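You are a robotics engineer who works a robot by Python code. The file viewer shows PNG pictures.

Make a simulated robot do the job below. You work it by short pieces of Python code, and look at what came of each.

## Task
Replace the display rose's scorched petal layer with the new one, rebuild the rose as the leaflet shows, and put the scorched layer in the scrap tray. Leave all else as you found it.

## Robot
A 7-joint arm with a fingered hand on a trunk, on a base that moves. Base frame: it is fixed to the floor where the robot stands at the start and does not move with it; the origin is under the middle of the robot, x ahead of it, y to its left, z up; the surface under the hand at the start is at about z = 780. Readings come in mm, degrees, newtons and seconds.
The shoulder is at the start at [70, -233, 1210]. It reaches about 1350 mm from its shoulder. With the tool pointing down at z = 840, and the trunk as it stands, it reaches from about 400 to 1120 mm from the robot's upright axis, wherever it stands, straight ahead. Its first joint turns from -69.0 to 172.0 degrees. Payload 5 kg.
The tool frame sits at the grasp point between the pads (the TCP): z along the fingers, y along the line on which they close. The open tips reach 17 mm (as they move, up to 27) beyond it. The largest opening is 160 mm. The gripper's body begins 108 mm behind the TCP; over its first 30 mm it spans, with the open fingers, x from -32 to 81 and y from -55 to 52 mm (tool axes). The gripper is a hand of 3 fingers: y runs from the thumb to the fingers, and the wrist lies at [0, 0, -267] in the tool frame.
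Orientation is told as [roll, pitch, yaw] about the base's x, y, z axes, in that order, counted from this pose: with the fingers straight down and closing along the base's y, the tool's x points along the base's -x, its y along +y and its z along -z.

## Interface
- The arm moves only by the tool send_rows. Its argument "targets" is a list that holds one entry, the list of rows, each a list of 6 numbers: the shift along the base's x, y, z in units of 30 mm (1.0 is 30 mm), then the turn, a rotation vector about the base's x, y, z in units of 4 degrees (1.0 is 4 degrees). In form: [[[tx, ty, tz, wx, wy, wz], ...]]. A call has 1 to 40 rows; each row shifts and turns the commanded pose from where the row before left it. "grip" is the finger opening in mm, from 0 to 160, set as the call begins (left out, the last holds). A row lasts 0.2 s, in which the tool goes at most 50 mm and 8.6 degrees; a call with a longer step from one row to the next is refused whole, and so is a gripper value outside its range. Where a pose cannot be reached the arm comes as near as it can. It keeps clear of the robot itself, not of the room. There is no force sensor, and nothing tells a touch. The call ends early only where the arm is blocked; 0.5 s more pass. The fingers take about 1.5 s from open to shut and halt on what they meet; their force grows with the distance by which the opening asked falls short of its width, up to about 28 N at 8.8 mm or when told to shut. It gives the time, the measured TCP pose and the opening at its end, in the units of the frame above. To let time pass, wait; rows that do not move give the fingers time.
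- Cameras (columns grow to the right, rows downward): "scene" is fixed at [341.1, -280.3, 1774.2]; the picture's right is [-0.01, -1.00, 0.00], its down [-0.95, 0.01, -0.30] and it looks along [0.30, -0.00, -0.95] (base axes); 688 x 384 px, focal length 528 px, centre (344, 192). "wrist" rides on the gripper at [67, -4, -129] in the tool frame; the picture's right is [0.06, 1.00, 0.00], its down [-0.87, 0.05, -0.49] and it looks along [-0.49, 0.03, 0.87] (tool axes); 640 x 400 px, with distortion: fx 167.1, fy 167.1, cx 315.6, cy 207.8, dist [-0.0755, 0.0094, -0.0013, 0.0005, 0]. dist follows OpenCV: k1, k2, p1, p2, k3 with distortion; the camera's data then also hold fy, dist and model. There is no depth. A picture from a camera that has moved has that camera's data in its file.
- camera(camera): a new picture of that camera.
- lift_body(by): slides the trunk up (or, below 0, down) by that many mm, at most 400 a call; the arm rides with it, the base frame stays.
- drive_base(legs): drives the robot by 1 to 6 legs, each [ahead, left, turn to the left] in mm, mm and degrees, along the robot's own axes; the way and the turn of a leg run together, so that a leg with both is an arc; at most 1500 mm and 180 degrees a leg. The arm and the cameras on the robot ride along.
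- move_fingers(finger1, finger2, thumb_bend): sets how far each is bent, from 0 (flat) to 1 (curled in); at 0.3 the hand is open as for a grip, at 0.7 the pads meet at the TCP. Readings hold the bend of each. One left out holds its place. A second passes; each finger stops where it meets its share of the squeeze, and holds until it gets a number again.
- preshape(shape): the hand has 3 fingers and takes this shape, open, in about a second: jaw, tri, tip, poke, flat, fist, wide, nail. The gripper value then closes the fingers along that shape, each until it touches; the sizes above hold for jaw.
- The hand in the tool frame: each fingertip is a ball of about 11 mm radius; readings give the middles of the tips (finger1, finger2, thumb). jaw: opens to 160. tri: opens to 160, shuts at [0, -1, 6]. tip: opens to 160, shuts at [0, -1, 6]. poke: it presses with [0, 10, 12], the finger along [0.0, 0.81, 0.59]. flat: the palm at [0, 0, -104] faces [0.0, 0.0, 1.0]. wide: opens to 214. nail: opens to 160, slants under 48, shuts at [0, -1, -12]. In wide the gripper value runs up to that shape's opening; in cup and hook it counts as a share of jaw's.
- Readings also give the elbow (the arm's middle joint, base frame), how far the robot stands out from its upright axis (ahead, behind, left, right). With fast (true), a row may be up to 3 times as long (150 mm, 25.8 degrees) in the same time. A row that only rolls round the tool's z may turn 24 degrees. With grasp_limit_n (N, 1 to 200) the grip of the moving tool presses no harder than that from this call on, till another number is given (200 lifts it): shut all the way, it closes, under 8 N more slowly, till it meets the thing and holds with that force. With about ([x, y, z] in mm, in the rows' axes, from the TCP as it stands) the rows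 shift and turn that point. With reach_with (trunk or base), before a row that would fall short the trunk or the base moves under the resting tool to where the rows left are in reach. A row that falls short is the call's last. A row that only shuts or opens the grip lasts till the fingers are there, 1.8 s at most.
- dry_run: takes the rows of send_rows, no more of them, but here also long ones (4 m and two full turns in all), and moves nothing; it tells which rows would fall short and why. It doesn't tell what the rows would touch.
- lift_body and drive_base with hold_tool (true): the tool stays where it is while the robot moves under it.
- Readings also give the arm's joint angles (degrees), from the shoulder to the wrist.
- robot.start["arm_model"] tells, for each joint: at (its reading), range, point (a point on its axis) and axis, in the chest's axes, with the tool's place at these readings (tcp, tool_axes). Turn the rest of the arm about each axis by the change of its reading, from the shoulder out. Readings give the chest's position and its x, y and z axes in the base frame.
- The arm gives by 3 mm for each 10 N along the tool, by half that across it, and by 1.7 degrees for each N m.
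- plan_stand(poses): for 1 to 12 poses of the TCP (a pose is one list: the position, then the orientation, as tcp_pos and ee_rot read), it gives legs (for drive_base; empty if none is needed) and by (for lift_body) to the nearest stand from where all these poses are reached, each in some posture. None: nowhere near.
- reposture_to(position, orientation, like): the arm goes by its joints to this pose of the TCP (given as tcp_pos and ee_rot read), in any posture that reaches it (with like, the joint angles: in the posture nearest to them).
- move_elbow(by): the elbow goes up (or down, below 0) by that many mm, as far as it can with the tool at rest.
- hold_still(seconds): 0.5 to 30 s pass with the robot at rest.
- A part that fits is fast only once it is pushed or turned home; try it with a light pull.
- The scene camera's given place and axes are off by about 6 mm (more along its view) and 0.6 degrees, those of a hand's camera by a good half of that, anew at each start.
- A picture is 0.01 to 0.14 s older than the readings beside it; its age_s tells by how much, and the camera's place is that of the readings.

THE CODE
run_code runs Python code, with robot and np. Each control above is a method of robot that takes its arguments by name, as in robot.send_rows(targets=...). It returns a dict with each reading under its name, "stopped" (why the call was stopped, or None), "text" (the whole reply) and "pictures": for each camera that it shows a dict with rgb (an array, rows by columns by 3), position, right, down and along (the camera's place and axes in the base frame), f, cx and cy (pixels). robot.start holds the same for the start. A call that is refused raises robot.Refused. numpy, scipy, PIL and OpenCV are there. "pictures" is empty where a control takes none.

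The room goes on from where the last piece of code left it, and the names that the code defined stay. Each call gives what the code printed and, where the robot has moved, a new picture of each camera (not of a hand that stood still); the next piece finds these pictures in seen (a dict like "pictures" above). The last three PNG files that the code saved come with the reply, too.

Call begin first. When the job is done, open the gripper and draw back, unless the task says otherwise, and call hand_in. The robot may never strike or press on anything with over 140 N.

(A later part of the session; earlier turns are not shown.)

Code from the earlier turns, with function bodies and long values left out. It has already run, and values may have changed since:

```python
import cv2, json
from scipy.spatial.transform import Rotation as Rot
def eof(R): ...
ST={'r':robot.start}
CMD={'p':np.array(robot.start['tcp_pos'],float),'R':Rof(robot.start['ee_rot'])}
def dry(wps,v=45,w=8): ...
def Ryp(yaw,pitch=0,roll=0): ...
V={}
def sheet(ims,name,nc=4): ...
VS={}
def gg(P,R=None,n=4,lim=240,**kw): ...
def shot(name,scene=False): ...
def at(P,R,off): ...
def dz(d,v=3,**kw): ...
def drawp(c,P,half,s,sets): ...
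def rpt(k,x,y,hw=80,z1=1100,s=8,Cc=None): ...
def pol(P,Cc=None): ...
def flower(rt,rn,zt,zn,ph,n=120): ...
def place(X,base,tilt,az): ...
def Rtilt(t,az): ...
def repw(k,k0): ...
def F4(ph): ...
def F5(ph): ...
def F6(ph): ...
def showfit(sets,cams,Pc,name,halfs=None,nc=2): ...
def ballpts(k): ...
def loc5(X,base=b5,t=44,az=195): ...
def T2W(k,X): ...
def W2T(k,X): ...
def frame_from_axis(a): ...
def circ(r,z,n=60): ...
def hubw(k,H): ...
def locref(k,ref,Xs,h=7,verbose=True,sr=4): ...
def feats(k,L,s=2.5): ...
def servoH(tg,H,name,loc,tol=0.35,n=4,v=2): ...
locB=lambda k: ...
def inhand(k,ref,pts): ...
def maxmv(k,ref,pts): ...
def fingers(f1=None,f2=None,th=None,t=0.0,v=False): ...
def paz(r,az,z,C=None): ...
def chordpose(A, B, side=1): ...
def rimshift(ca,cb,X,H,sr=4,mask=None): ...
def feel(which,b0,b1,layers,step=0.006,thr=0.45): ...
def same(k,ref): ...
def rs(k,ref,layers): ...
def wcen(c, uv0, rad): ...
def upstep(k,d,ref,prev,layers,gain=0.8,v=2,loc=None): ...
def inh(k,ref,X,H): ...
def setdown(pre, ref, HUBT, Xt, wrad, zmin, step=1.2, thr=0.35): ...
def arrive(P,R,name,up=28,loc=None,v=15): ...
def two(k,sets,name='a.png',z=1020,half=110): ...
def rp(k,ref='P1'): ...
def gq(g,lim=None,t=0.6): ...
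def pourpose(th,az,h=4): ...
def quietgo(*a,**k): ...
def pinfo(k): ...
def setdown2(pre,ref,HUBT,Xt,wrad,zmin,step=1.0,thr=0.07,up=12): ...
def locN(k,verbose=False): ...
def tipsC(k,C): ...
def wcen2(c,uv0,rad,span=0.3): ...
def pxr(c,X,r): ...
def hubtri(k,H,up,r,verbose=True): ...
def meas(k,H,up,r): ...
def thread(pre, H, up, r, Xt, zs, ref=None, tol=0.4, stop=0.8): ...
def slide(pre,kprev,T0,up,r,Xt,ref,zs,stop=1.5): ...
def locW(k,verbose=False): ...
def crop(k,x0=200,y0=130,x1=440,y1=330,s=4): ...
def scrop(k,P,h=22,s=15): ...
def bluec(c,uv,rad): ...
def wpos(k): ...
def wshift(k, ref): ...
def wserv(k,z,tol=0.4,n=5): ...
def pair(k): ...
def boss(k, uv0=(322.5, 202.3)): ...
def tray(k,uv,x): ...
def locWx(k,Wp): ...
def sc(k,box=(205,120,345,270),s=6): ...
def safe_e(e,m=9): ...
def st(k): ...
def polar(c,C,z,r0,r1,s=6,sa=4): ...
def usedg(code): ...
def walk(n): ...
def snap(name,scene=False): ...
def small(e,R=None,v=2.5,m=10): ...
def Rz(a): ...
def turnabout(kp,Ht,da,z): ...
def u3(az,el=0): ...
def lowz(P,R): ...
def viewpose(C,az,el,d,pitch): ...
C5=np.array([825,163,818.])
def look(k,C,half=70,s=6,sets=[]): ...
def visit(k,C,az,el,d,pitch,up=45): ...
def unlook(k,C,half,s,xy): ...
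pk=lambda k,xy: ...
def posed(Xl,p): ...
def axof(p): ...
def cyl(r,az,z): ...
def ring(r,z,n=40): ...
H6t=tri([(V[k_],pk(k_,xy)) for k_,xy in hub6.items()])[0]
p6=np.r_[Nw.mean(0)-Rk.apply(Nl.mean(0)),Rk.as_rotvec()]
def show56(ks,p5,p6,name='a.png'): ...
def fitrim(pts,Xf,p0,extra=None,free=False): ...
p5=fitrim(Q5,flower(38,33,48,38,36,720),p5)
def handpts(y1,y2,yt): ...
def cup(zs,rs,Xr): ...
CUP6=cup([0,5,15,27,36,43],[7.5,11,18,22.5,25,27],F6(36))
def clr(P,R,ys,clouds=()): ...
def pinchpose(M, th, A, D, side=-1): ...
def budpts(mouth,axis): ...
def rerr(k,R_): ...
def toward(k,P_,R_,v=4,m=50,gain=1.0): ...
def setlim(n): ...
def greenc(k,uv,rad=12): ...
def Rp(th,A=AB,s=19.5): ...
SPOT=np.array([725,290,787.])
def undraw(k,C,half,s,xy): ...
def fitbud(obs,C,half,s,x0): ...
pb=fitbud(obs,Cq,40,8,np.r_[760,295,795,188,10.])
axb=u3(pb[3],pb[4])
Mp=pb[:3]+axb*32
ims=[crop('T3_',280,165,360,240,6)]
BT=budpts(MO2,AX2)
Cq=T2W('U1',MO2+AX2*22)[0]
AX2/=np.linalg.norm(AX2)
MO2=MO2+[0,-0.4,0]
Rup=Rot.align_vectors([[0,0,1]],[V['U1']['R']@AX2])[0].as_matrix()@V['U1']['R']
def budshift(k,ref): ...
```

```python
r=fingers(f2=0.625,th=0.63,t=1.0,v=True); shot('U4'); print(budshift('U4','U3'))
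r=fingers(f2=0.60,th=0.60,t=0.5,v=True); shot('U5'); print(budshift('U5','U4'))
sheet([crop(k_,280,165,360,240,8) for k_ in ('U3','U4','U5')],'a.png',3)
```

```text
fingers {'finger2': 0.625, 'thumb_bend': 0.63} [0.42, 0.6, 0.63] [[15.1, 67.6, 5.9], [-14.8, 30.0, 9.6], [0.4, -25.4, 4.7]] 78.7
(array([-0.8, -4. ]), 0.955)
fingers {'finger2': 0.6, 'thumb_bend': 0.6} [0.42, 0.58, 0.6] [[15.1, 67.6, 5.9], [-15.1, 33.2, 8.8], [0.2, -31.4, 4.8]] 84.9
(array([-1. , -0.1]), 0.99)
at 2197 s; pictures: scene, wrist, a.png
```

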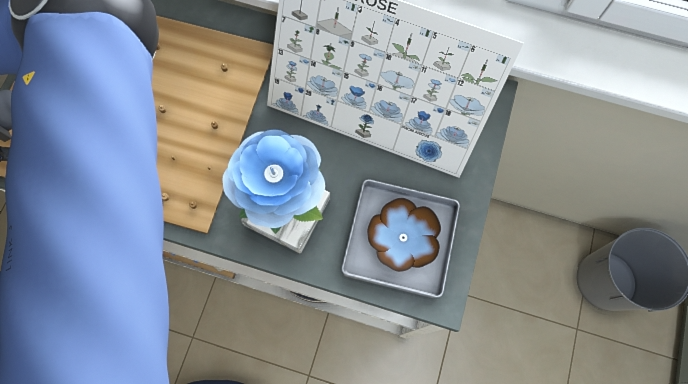

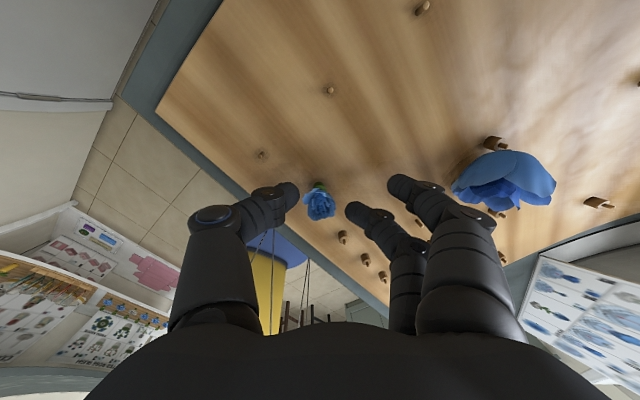

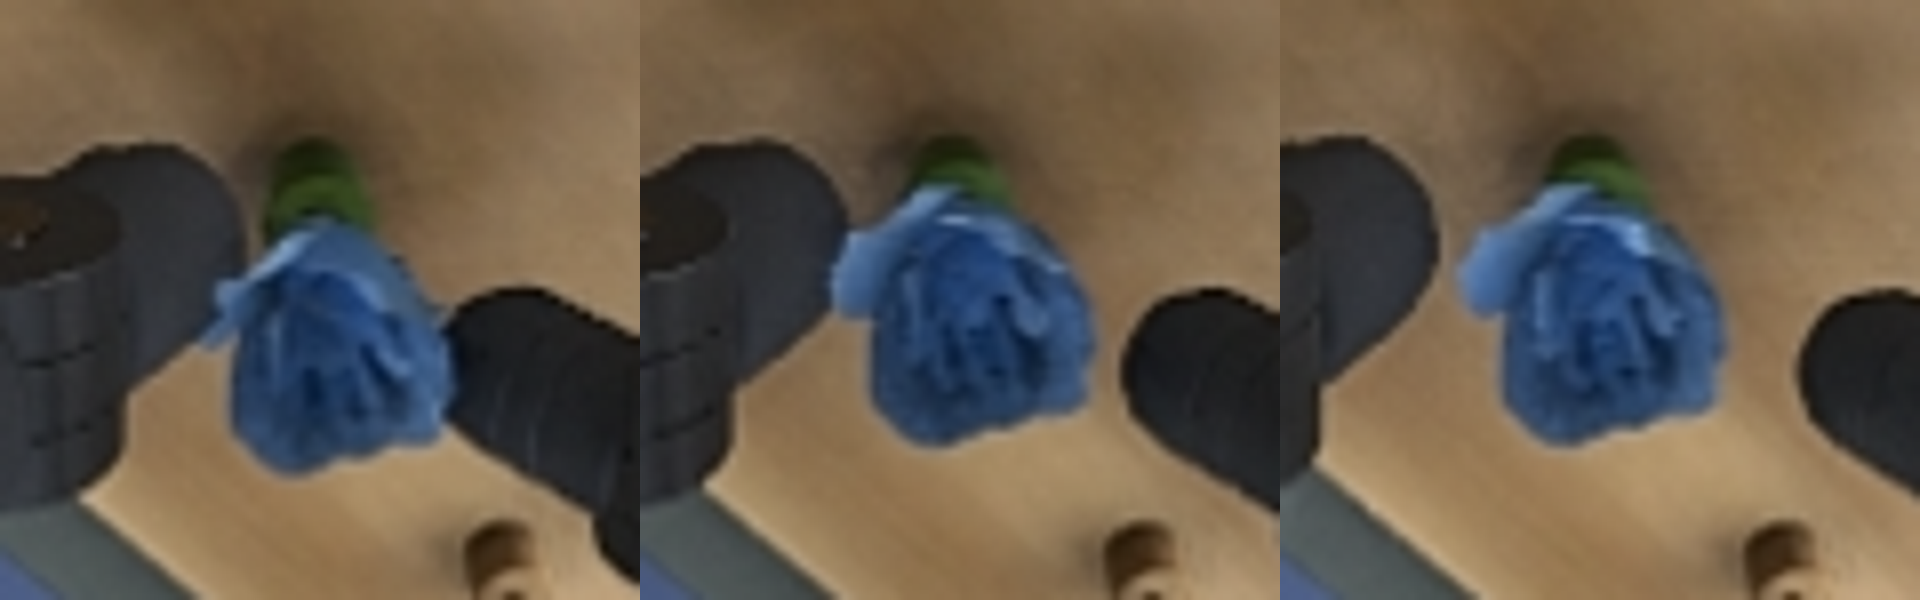

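```python
BUD2=T2W('U5',MO2)[0]; print(BUD2)
fingers(f2=0.54,th=0.54); small([0,0,10],v=3); dz(60,v=10,quiet=True); gq(100,200)
def loc(p,Xw): return (np.atleast_2d(Xw)-p[:3])@Rot.from_rotvec(p[3:6]).as_matrix()
def cylof(X_): return np.round(np.c_[np.hypot(X_[:,0],X_[:,1]),np.degrees(np.arctan2(X_[:,1],X_[:,0]))%360,X_[:,2]],1)
rim6={'N1':[(410,208),(470,187),(530,185),(590,225),(640,295),(700,350),(735,440),(728,520),(690,590),(400,675),(330,690),(260,660),(215,580),(222,470),(238,370),(270,270),(330,215),(380,197)],
'N2':[(x_-850,y_) for x_,y_ in [(1232,275),(1290,283),(1370,290),(1420,330),(1470,370),(1500,450),(1480,520),(1440,540),(1410,610),(1350,645),(1280,625),(1210,597),(1150,580),(1115,500),(1130,400),(1170,320)]],
'N3':[(x_,y_-850) for x_,y_ in [(415,1075),(490,1035),(545,1060),(570,1100),(630,1140),(655,1215),(622,1325),(630,1390),(600,1470),(560,1505),(465,1545),(420,1555),(350,1510),(335,1470),(315,1380),(328,1280),(333,1180),(365,1120)]],
'N4':[(x_-850,y_-850) for x_,y_ in [(1225,1128),(1255,1080),(1285,1057),(1300,1100),(1350,1130),(1360,1180),(1350,1245),(1385,1280),(1395,1340),(1375,1400),(1370,1430),(1260,1365),(1280,1330),(1275,1260),(1245,1180)]]}
Q6={k_:np.array([unlook(k_,C5,85,5,xy) for xy in L_]) for k_,L_ in rim6.items()}
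p6=fitrim(Q6,flower(27,24,43,36,36,720),p6,extra=lambda p:(posed(np.array([[0,0,7.4]]),p)[0]-H6t)*2); print(p6,axof(p6))
tp6=posed(np.array([cyl(27,36+72*i,43) for i in range(5)]),p6); print(tp6); print(cylof(loc(p5,tp6)))
print(cylof(loc(p5,p6[:3])))
W6=posed(CUP6,p6); show56(('N1','N2','N3','N4'),p5,p6)
```

```text
[725.48 290.08 787.59]
  ERR [ 1.75  1.23 -1.43]
rms 1.6921172286400084
[854.72 163.96 803.01  -0.08  -1.12   0.49] (array([-0.88, -0.18,  0.44]), np.float64(63.60253148650123), np.float64(191.50997429579263))
[[819.09 179.53 835.67]
 [805.49 175.66 807.25]
 [807.76 144.99 799.4 ]
 [822.76 129.91 822.95]
 [829.77 151.26 845.37]]
[[ 24.6  92.6  54.5]
 [ 33.6 156.4  53. ]
 [ 34.7 211.6  55.4]
 [ 26.6 271.9  58.3]
 [ 18.5 359.3  57.8]]
[[  6.8 220.9  13. ]]
at 2203 s; pictures: scene, wrist, a.png
```

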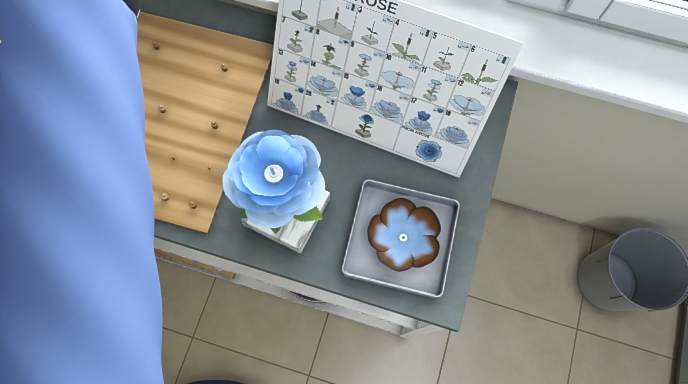

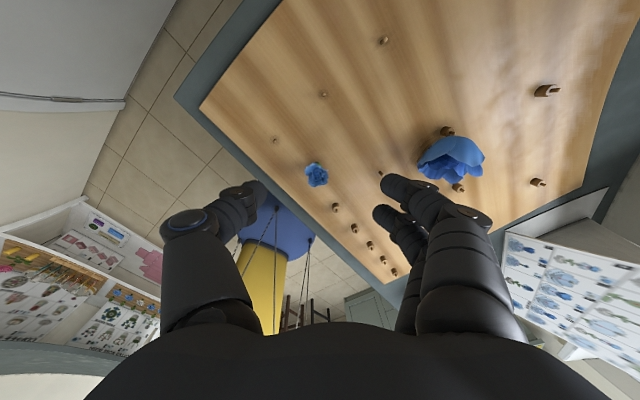

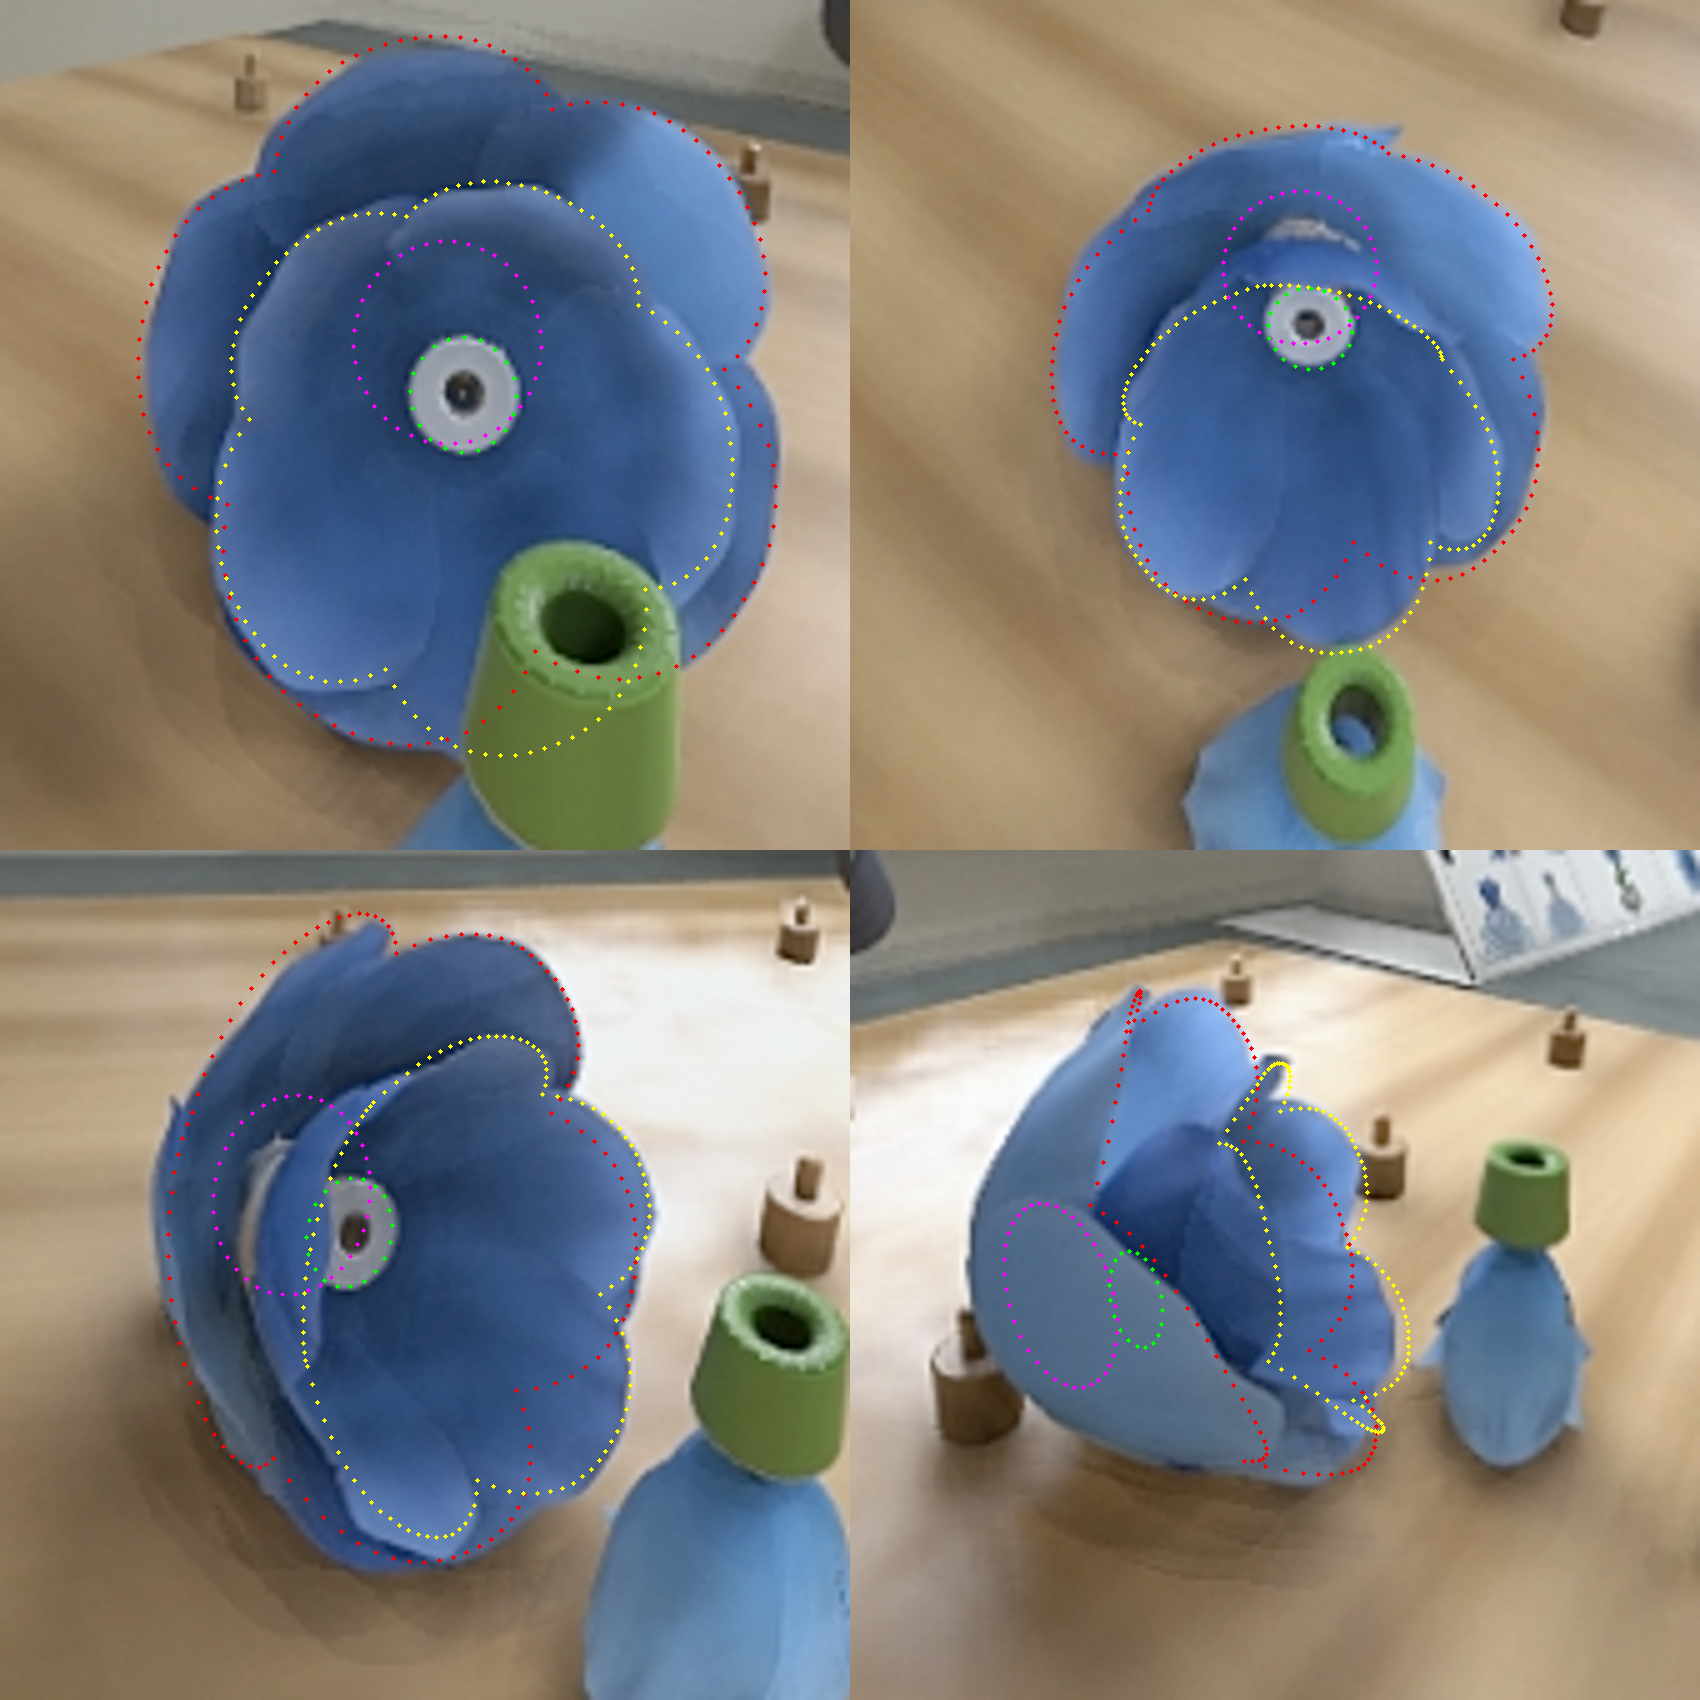

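```python
W5=posed(cup([0,5,15,27,38,48],[7.5,13,24,31,35,38],flower(38,34.5,48,38,36,360)),p5)
for az_ in range(0,360,12):
    row=[]
    for z_ in (30,33,36,39):
        B_=posed(cyl(34.5,az_,z_)[None],p6)[0]; row.append(np.linalg.norm(W5-B_,axis=1).min()-11)
    print(az_,np.round(row,1),B_.round(0),cylof(loc(p5,B_))[0])
```

```text
0 [-2.1 -1.1 -0.3  0.5] [832. 171. 849.] [27.3 46.2 52.3]
12 [-3.1 -2.5 -1.7 -0.2] [830. 177. 847.] [28.5 60.8 51.6]
24 [-4.9 -3.7 -2.2 -0.4] [827. 183. 843.] [29.9 74.6 50.9]
36 [-6.1 -5.4 -4.9 -3.8] [823. 187. 838.] [31.5 87.7 50.2]
48 [-7.7 -7.1 -6.5 -5.9] [820. 189. 832.] [ 33.2 100.1  49.5]
60 [-9.3 -8.8 -8.3 -7.7] [816. 191. 826.] [ 34.9 111.9  49. ]
72 [-10.1 -10.1  -9.8  -8.9] [813. 191. 819.] [ 36.5 123.2  48.6]
84 [-9.2 -9.7 -9.2 -6.8] [810. 189. 813.] [ 38.  134.1  48.3]
96 [-7.7 -6.7 -5.1 -3. ] [808. 186. 807.] [ 39.4 144.6  48.2]
108 [-6.6 -7.2 -7.3 -5.8] [806. 182. 801.] [ 40.6 154.8  48.3]
120 [-5.9 -6.4 -7.1 -6.9] [805. 176. 797.] [ 41.5 164.8  48.5]
132 [-5.3 -5.9 -6.5 -6.7] [804. 170. 793.] [ 42.2 174.6  48.8]
144 [-5.  -5.6 -6.3 -6.2] [804. 163. 791.] [ 42.6 184.3  49.3]
156 [-4.8 -5.6 -6.1 -5.3] [805. 156. 790.] [ 42.7 194.   49.9]
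168 [-5.  -5.5 -5.  -3.5] [807. 149. 790.] [ 42.5 203.6  50.5]
180 [-4.2 -3.5 -2.1 -0.4] [809. 143. 791.] [ 42.1 213.4  51.3]
192 [-6.1 -5.5 -4.  -1.7] [811. 136. 794.] [ 41.3 223.2  52. ]
204 [-7.5 -8.1 -6.6 -4.2] [814. 131. 798.] [ 40.3 233.2  52.8]
216 [-8.7 -9.7 -8.1 -5.2] [818. 127. 803.] [ 39.  243.4  53.5]
228 [-10.  -10.4  -7.9  -4.9] [821. 125. 809.] [ 37.5 253.9  54.1]
240 [-10.1  -8.9  -6.4  -3.5] [825. 123. 815.] [ 35.9 264.9  54.6]
252 [-8.4 -6.1 -3.6 -0.9] [828. 123. 821.] [ 34.1 276.4  55. ]
264 [-5.  -2.6 -0.1  2.5] [831. 125. 828.] [ 32.4 288.4  55.3]
276 [-5.4 -3.9 -1.8  0.6] [833. 128. 834.] [ 30.7 301.2  55.4]
288 [-3.8 -2.7 -1.3  0.6] [835. 132. 839.] [ 29.1 314.7  55.3]
300 [-2.5 -1.3 -0.2  1.5] [836. 138. 844.] [ 27.8 329.1  55.1]
312 [-1.6 -0.7  0.7  2.6] [837. 144. 848.] [ 26.8 344.1  54.8]
324 [-1.2  0.5  2.5  4.6] [837. 151. 850.] [ 26.3 359.6  54.3]
336 [-1.1 -0.2  1.   2.5] [836. 158. 851.] [26.2 15.4 53.7]
348 [-1.4 -0.4  0.5  1.5] [834. 165. 851.] [26.5 31.  53.1]
at 2203 s; pictures: none, as the robot has not moved
```

```python
def wallpinch(p,az,zc,rw,flare,D=25.5,side=1):
    Rl=Rot.from_rotvec(p[3:6]).as_matrix(); rad=Rl@cyl(1,az,0); ax=Rl[:,2]; f_=np.radians(flare)
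    n_=rad*np.cos(f_)-ax*np.sin(f_); t_=ax*np.cos(f_)+rad*np.sin(f_)
    Cc=p[:3]+rad*rw+ax*zc; Bo=Cc+n_*11; Bi=Bo-n_*D
    zt=-t_; yp=n_; xp=np.cross(yp,zt); s_=np.arcsin(15/D)*side
    yt=yp*np.cos(s_)-xp*np.sin(s_); xt=np.cross(yt,zt); R_=np.c_[xt,yt,zt]
    yy=np.sqrt(D*D-225); return at(Bo,R_,[15*side,yy/2-0.8,6.0]),R_,yy/2-0.8,yy/2+0.8,Bo,Bi,t_,n_
P6,R6,yf,yt,Bo,Bi,t6,n6=wallpinch(p6,324,33,23,14); print(P6,eof(R6),yf,yt,Bo,Bi,t6,n6)
BUDC=budpts(BUD2,[0,0,1])
for d_ in (0,5,10,15,20,30,50): print(d_,clr(P6+t6*d_+n6*0.8,R6,(yf+2,70,yt+6),(W5,W6,BUDC)))
Pv=np.r_[800,150,930]; Rv=Ryp(215)
dry([(Pv,Rv),(P6+t6*70,R6),(P6,R6)])
```

```text
[828.99 146.92 835.69] [  34.7    38.92 -115.72] 9.51079531365064 11.110795313650641 [844.04 152.28 845.49] [826.9  155.77 826.93] [-0.74 -0.22  0.64] [ 0.67 -0.14  0.73]
0 [26.7 33.7 -4.2  1.4 99.6]
5 [ 29.9  36.   -0.7   1.3 100.4]
10 [ 33.1  38.4   2.5   1.  101.3]
15 [ 36.3  41.    6.4   1.7 102.4]
20 [ 39.5  43.4  10.7   4.  103.7]
30 [ 45.9  47.5  19.4  11.5 106.7]
50 [ 58.7  52.9  37.6  29.8 114.8]
every row is in reach
fingertips at the last pose, as now bent (base frame): [[875.0, 120.0, 868.0], [865.0, 99.0, 850.0], [800.0, 190.0, 802.0]]
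at 2203 s; pictures: scene, wrist
```

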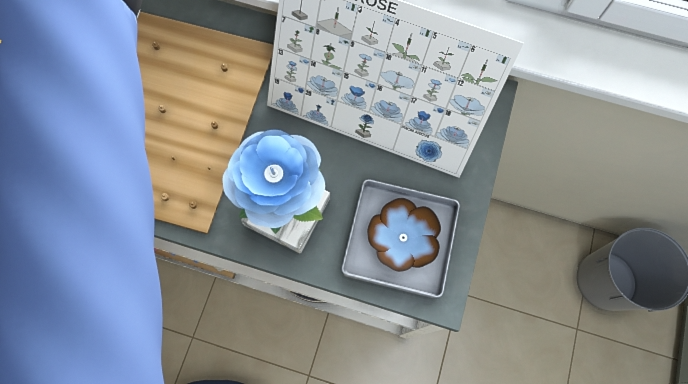

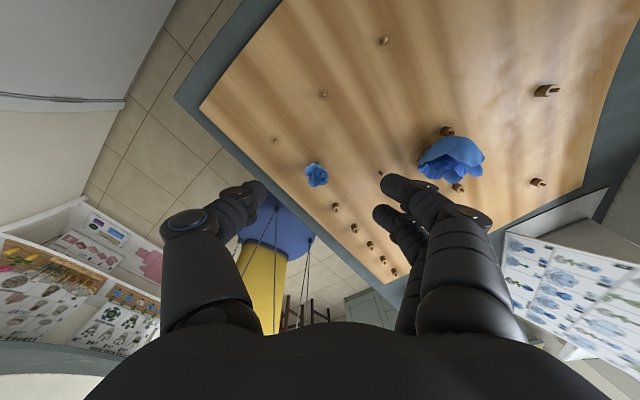

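```python
res=[]
for side in (1,-1):
  for az_ in (312,318,324,330,336):
    for rot_ in (-30,-15,0,15,30):
        P_,R_,yf,yt,Bo,Bi,t6,n6=wallpinch(p6,az_,33,23,14,side=side)
        Q_=Rot.from_rotvec(n6*np.radians(rot_)).as_matrix(); R_=Q_@R_; P_=Bo+Q_@(P_-Bo)
        ys=(yf+1,70,yt+6) if side==1 else (70,yf+1,yt+6)
        c_=clr(P_+n6*0.5,R_,ys,(W5,W6)); res.append((c_[2],side,az_,rot_,c_, np.linalg.norm(W5-Bo-n6*1.3,axis=1).min()-11))
res.sort(key=lambda r_:-r_[0])
for r_ in res[:12]: print(r_)
```

```text
(np.float64(-1.5), -1, 324, 30, array([16.4, 23.9, -1.5,  0.2]), np.float64(-1.5578318730125318))
(np.float64(-1.8), 1, 324, -30, array([25.3, 30.1, -1.8,  0.2]), np.float64(-1.5578318730125318))
(np.float64(-2.2), -1, 324, 15, array([24.1, 22.4, -2.2,  0.2]), np.float64(-1.5578318730125318))
(np.float64(-2.4), 1, 324, -15, array([25.9, 35.6, -2.4,  0.2]), np.float64(-1.5578318730125318))
(np.float64(-2.5), 1, 330, 0, array([26.3, 31.6, -2.5,  0.2]), np.float64(-1.7378683675833653))
(np.float64(-2.6), 1, 330, -15, array([25.7, 33.2, -2.6,  0.2]), np.float64(-1.7378683675833653))
(np.float64(-2.8), -1, 318, 0, array([24.3, 26.3, -2.8,  0.2]), np.float64(-2.0035887245020163))
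(np.float64(-2.8), -1, 318, 15, array([23.6, 18.7, -2.8,  0.2]), np.float64(-2.0035887245020163))
(np.float64(-2.9), 1, 330, -30, array([25. , 25.6, -2.9,  0.2]), np.float64(-1.7378683675833653))
(np.float64(-2.9), 1, 330, 15, array([26.7, 32.4, -2.9,  0.2]), np.float64(-1.7378683675833653))
(np.float64(-3.0), -1, 318, -15, array([25. , 32.9, -3. ,  0.2]), np.float64(-2.0035887245020163))
(np.float64(-3.0), -1, 318, 30, array([12.2, 19.1, -3. ,  0.2]), np.float64(-2.0035887245020163))
at 2203 s; pictures: none, as the robot has not moved
```

```python
def wp(p,az=327,zc=34,rot=-20):
    P_,R_,yf,yt,Bo,Bi,t6,n6=wallpinch(p,az,zc,23,14,side=1)
    Q_=Rot.from_rotvec(n6*np.radians(rot)).as_matrix(); return Bo+Q_@(P_-Bo),Q_@R_,Bo,Bi,t6,n6
P6,R6,Bo,Bi,t6,n6=wp(p6); print(P6,eof(R6),R6[:,2])
for d_ in (0,5,10,15,20,35): print(d_,clr(P6+t6*d_+n6*0.8,R6,(11,70,18),(W5,W6,BUDC)))
gg(np.r_[780,180,930],Ryp(215),n=1,v=20,lim=200)
gq(100,200); fingers(f1=0.70,f2=0.40,th=0.672); fingers(f1=0.70,f2=0.40,th=0.672,v=True)
gg(P6+t6*70+[0,0,15],R6,n=4,v=20,w=5,lim=200); shot('W0'); toward('W0',P6+t6*35+n6,R6,v=6,m=60); shot('W1',True); print(V['W1']['tcp']-P6-t6*35,rerr('W1',R6),ST['r']['joint angles'])
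def sets56(p5,p6): return [(posed(F5(36),p5),(255,0,0)),(posed(F6(36),p6),(255,255,0)),(posed(ring(7.5,7.4,20),p6),(0,255,0))]
sheet([drawp(V[k_],C5+[15,0,0],65,7,sets56(p5,p6)) for k_ in ('W0','W1')],'a.png',2)
```

```text
[826.57 149.65 838.35] [  42.44   24.25 -125.08] [ 0.73 -0.14 -0.67]
0 [25.7 35.4 -1.5  0.7 79.4]
5 [28.9 37.2  0.8  0.5 79.9]
10 [32.1 38.7  3.7  0.4 80.4]
15 [35.3 40.5  7.2  1.5 81.1]
20 [38.6 42.4 11.1  4.3 82.1]
35 [48.2 47.3 24.1 16.8 86.3]
  ERR [ 1.9  0.9 -1.5]
t 2205.1 tcp [781.9, 180.9, 928.5] rot [1.8, 0.3, -143.7] open 100.0 stop None J [98.4, 7.3, -116.8, 88.0, -65.7, 7.4, -135.7]
[430, 401, 433, 415, 398]
fingers {'finger1': 0.7, 'finger2': 0.4, 'thumb_bend': 0.672} [0.7, 0.4, 0.67] [[15.2, 11.0, 7.1], [-15.3, 69.8, 7.0], [0.0, -18.2, 5.4]] 17.8
  ERR [ 2.27  1.99 -1.68]
  ERR [ 1.55  2.48 -0.46]
  ERR [ 2.32  1.88 -0.55]
  ERR [ 1.9   2.47 -1.43]
t 2212.2 tcp [776.8, 137.7, 896.9] rot [45.0, 23.7, -123.5] open 17.6 stop None J [98.7, -4.5, -134.5, 106.4, -74.7, -45.4, -106.9]
[438, 376, 357, 344, 341]
[-0.32  0.03  1.66] [0.19 0.02 0.38] [91.0, -0.9, -132.3, 98.6, -69.1, -49.3, -117.5]
at 2216 s; pictures: scene, wrist, a.png
```

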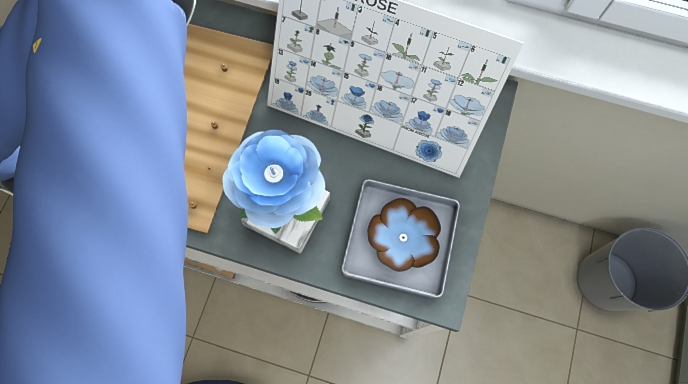

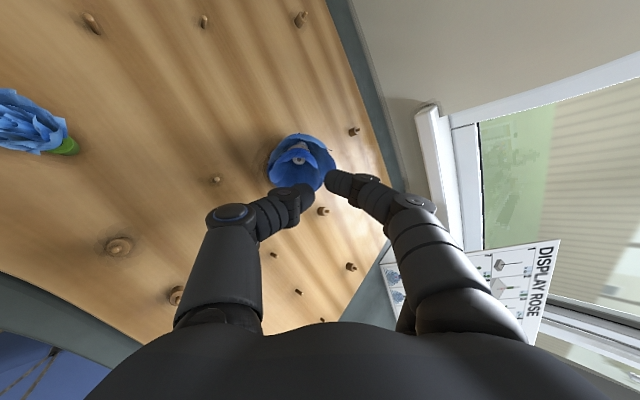

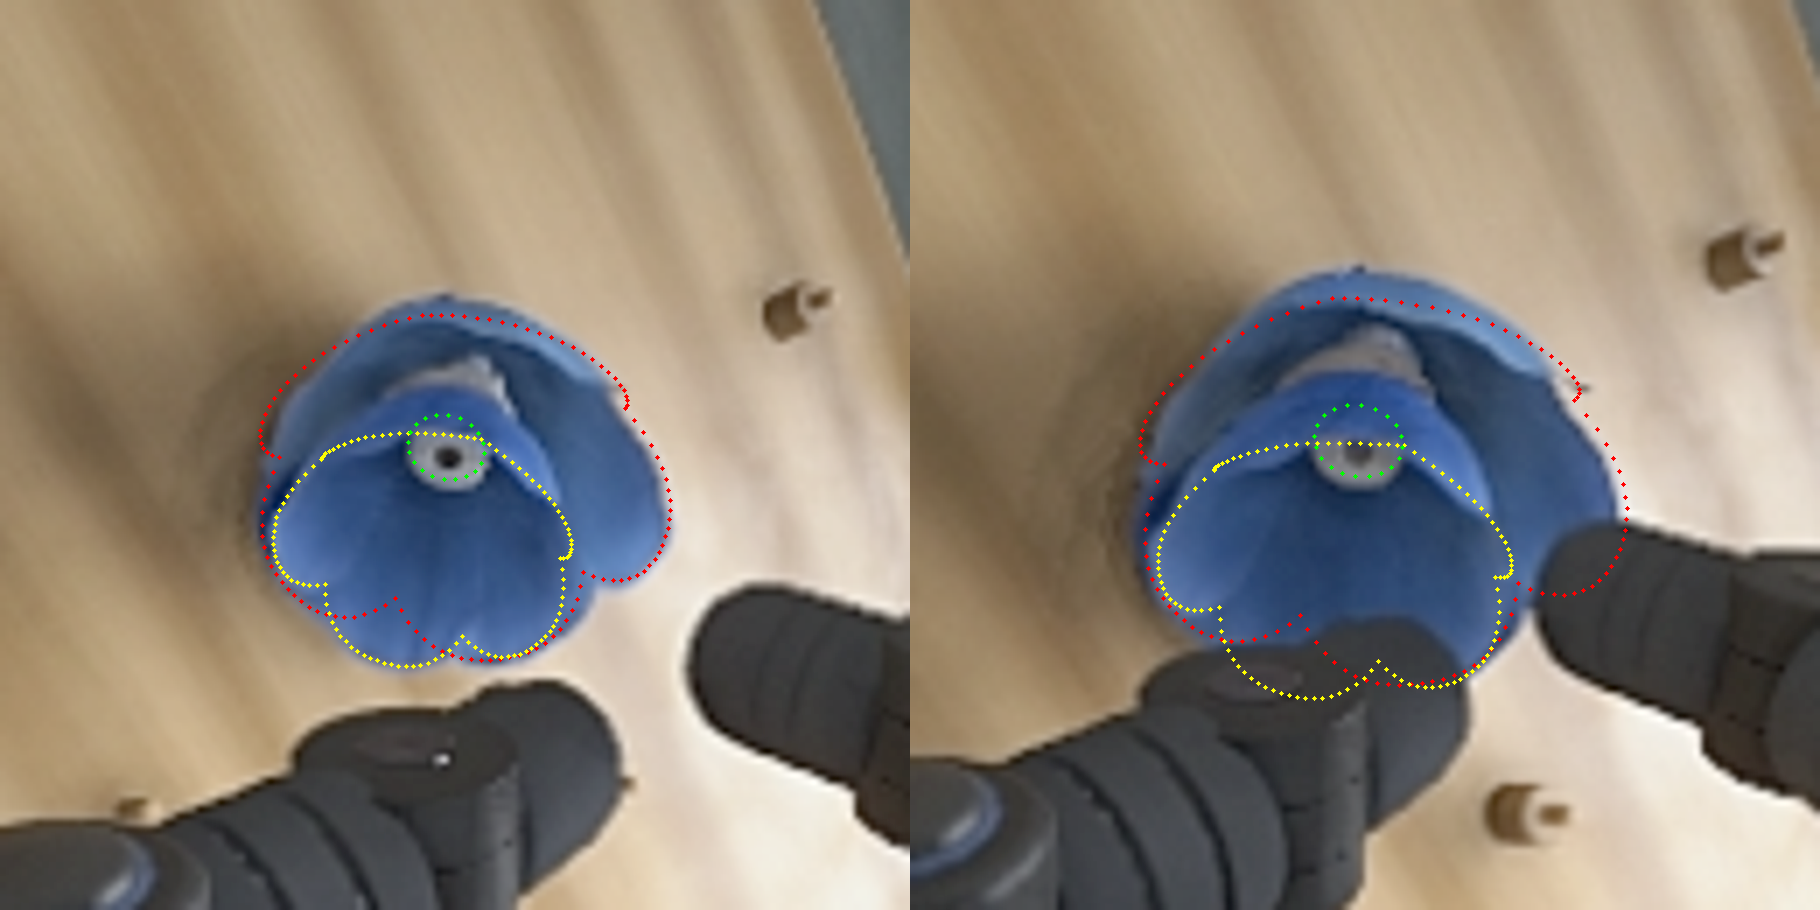

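```python
def imgshift(k,P_,duv):
    c=V[k]; d_=np.dot(P_-c['position'],c['along']); return (np.array(c['right'])*duv[0]+np.array(c['down'])*duv[1])*d_/165
sh=imgshift('W1',H6t,(0.3,1.8)); print(sh); p5n=p5.copy(); p6n=p6.copy(); p5n[:3]+=sh; p6n[:3]+=sh
P6,R6,Bo,Bi,t6,n6=wp(p6n)
kp='W1'; ims=[]
for i,d_ in enumerate((18,11,5)):
    toward(kp,P6+t6*d_+n6*0.8,R6,v=2,m=22); kp='W%d'%(2+i); shot(kp); print(V[kp]['tcp']-P6-t6*d_-n6*0.8); ims.append(drawp(V[kp],C5+[15,0,5],55,6,sets56(p5n,p6n)))
sheet(ims,'a.png',3)
```

```text
[-1.54 -1.52  0.25]
[ 0.04 -0.61  0.13]
[-0.4   0.4   0.23]
[ 1.03 -0.6  -0.11]
at 2223 s; pictures: scene, wrist, a.png
```

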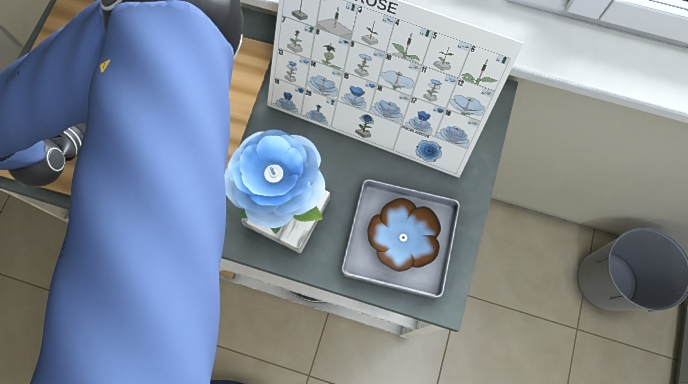

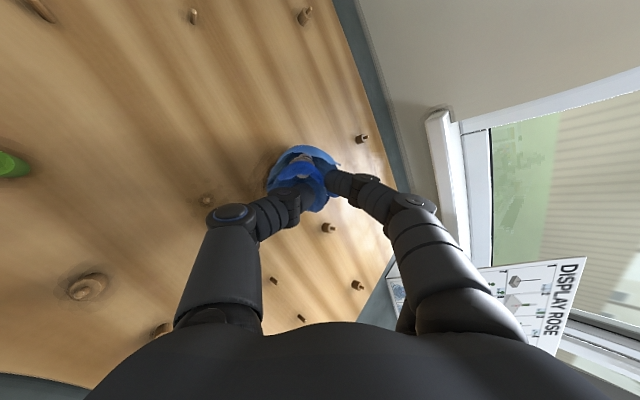

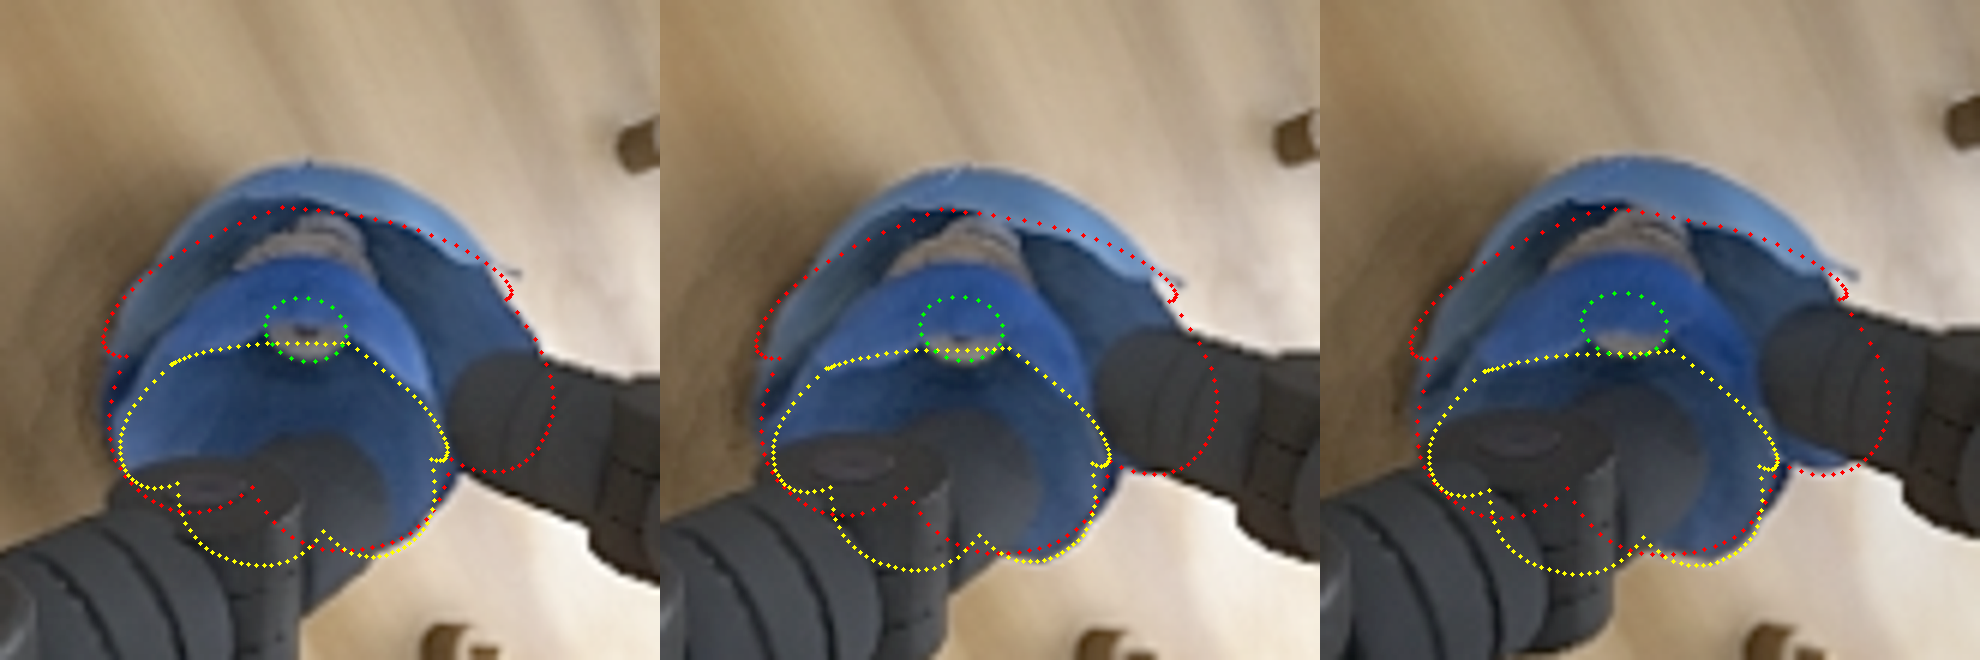

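```python
setlim(3); toward(kp,P6+n6*0.5,R6,v=1.5,m=8); shot('W5_'); print(V['W5_']['tcp']-P6,cylof(loc(p6n,ballpts('W5_'))))
ims=[crop('W5_',260,135,360,225,6)]
for a_,b_ in ((0.705,0.695),(0.715,0.708),(0.74,0.715)):
    r=fingers(f1=a_,th=b_); snap('W6_'); same('W6_','W5_'); print(r['bend'],r['fingertips'],np.linalg.norm(np.array(r['fingertips'][0])-r['fingertips'][2]),cylof(loc(p6n,ballpts('W6_')))[[0,2]].tolist()); ims.append(crop('W6_',260,135,360,225,6))
sheet(ims,'a.png',2)
```

```text
[-0.12 -0.32  0.08] [[ 35.1 322.7  30.5]
 [ 89.1 287.3  43.1]
 [  5.   16.9  38.2]]
[0.68, 0.4, 0.69] [[14.9, 14.3, 6.9], [-15.3, 69.8, 7.0], [-0.3, -13.8, 4.3]] 32.05323696602264 [[37.6, 322.0, 30.8], [7.2, 339.5, 39.4]]
[0.7, 0.4, 0.7] [[15.2, 10.1, 5.2], [-15.3, 69.8, 7.0], [0.2, -12.0, 5.2]] 26.709736052608235 [[34.5, 326.7, 32.2], [8.6, 331.2, 38.3]]
[0.71, 0.4, 0.71] [[14.9, 9.2, 5.4], [-15.3, 69.8, 7.0], [-0.3, -10.1, 4.0]] 24.606706402930072 [[33.6, 327.1, 32.2], [10.1, 324.8, 39.6]]
at 2227 s; pictures: scene, wrist, a.png
```

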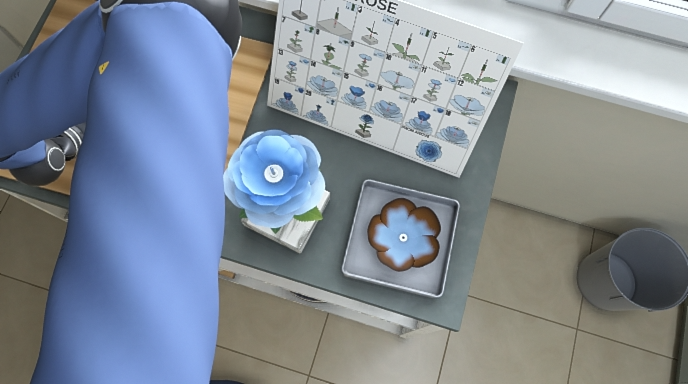

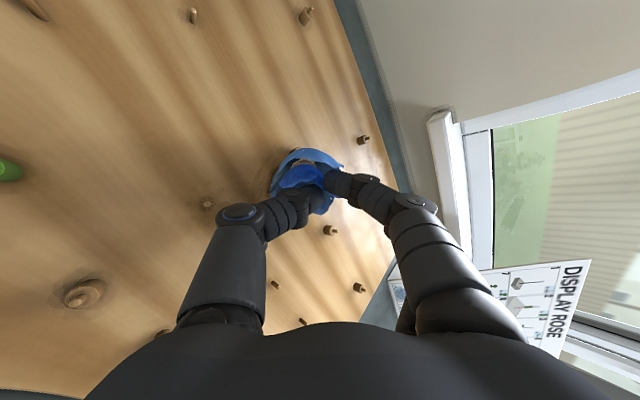

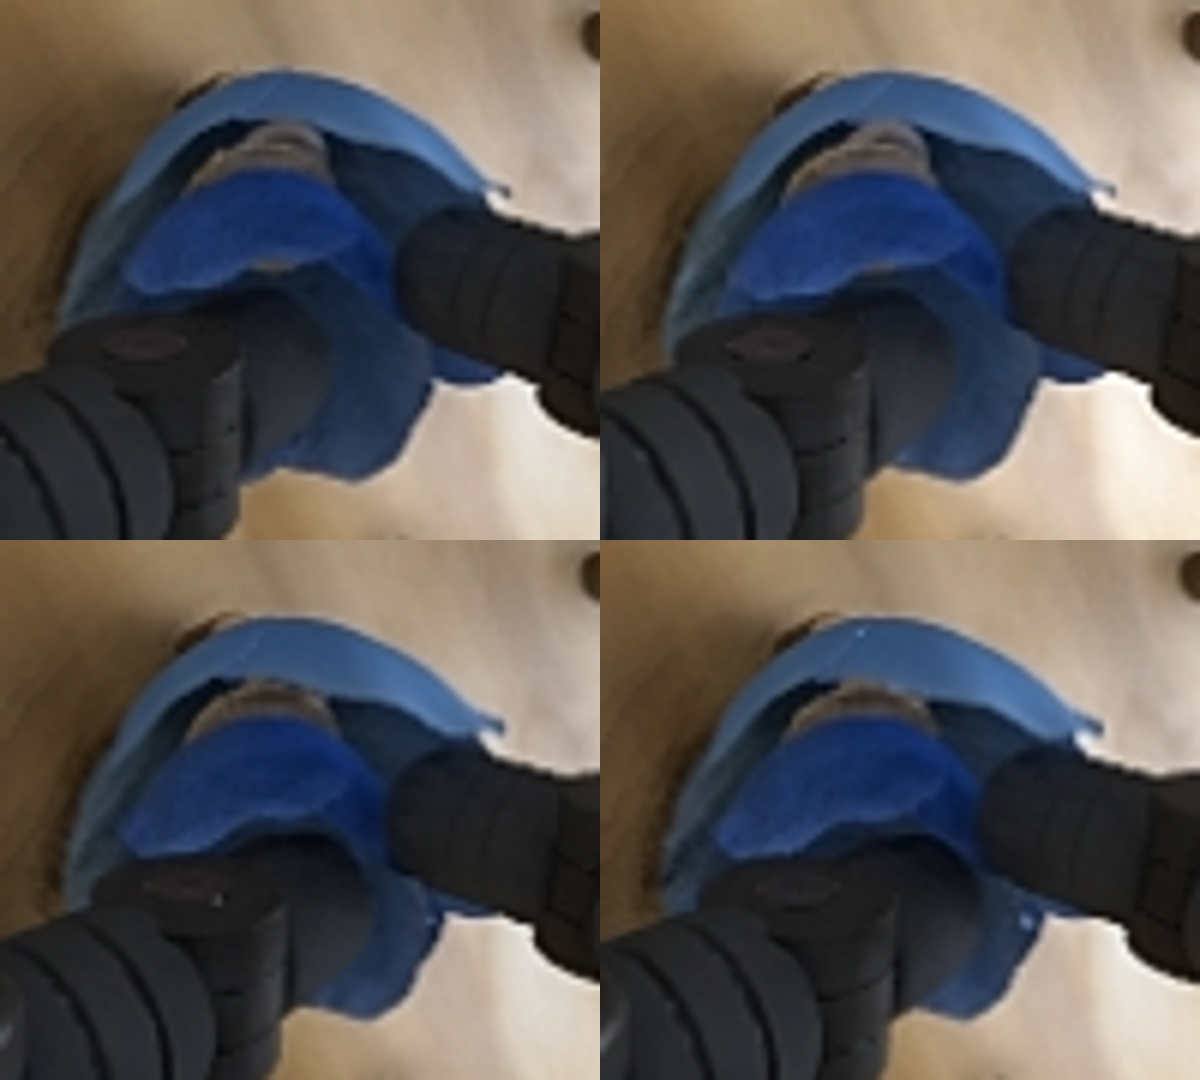

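```python
a6=axof(p6n)[0]; dout=(a6+t6); dout/=np.linalg.norm(dout)
shot('X0_'); ims=[crop('X0_',250,125,360,235,6)]
for i,d_ in enumerate((6,8,10)):
    small(dout*d_,v=1.5); shot('X%d_'%(i+1)); ims.append(crop('X%d_'%(i+1),250,125,360,235,6)); print(ST['r']['fingertips'])
sheet(ims,'a.png',2)
```

```text
[[14.9, 9.2, 5.4], [-15.3, 69.8, 7.0], [-0.3, -10.1, 4.0]]
[[14.9, 9.2, 5.4], [-15.3, 69.8, 7.0], [-0.3, -10.1, 4.0]]
[[14.9, 9.2, 5.4], [-15.3, 69.8, 7.0], [-0.3, -10.1, 4.0]]
at 2234 s; pictures: scene, wrist, a.png
```

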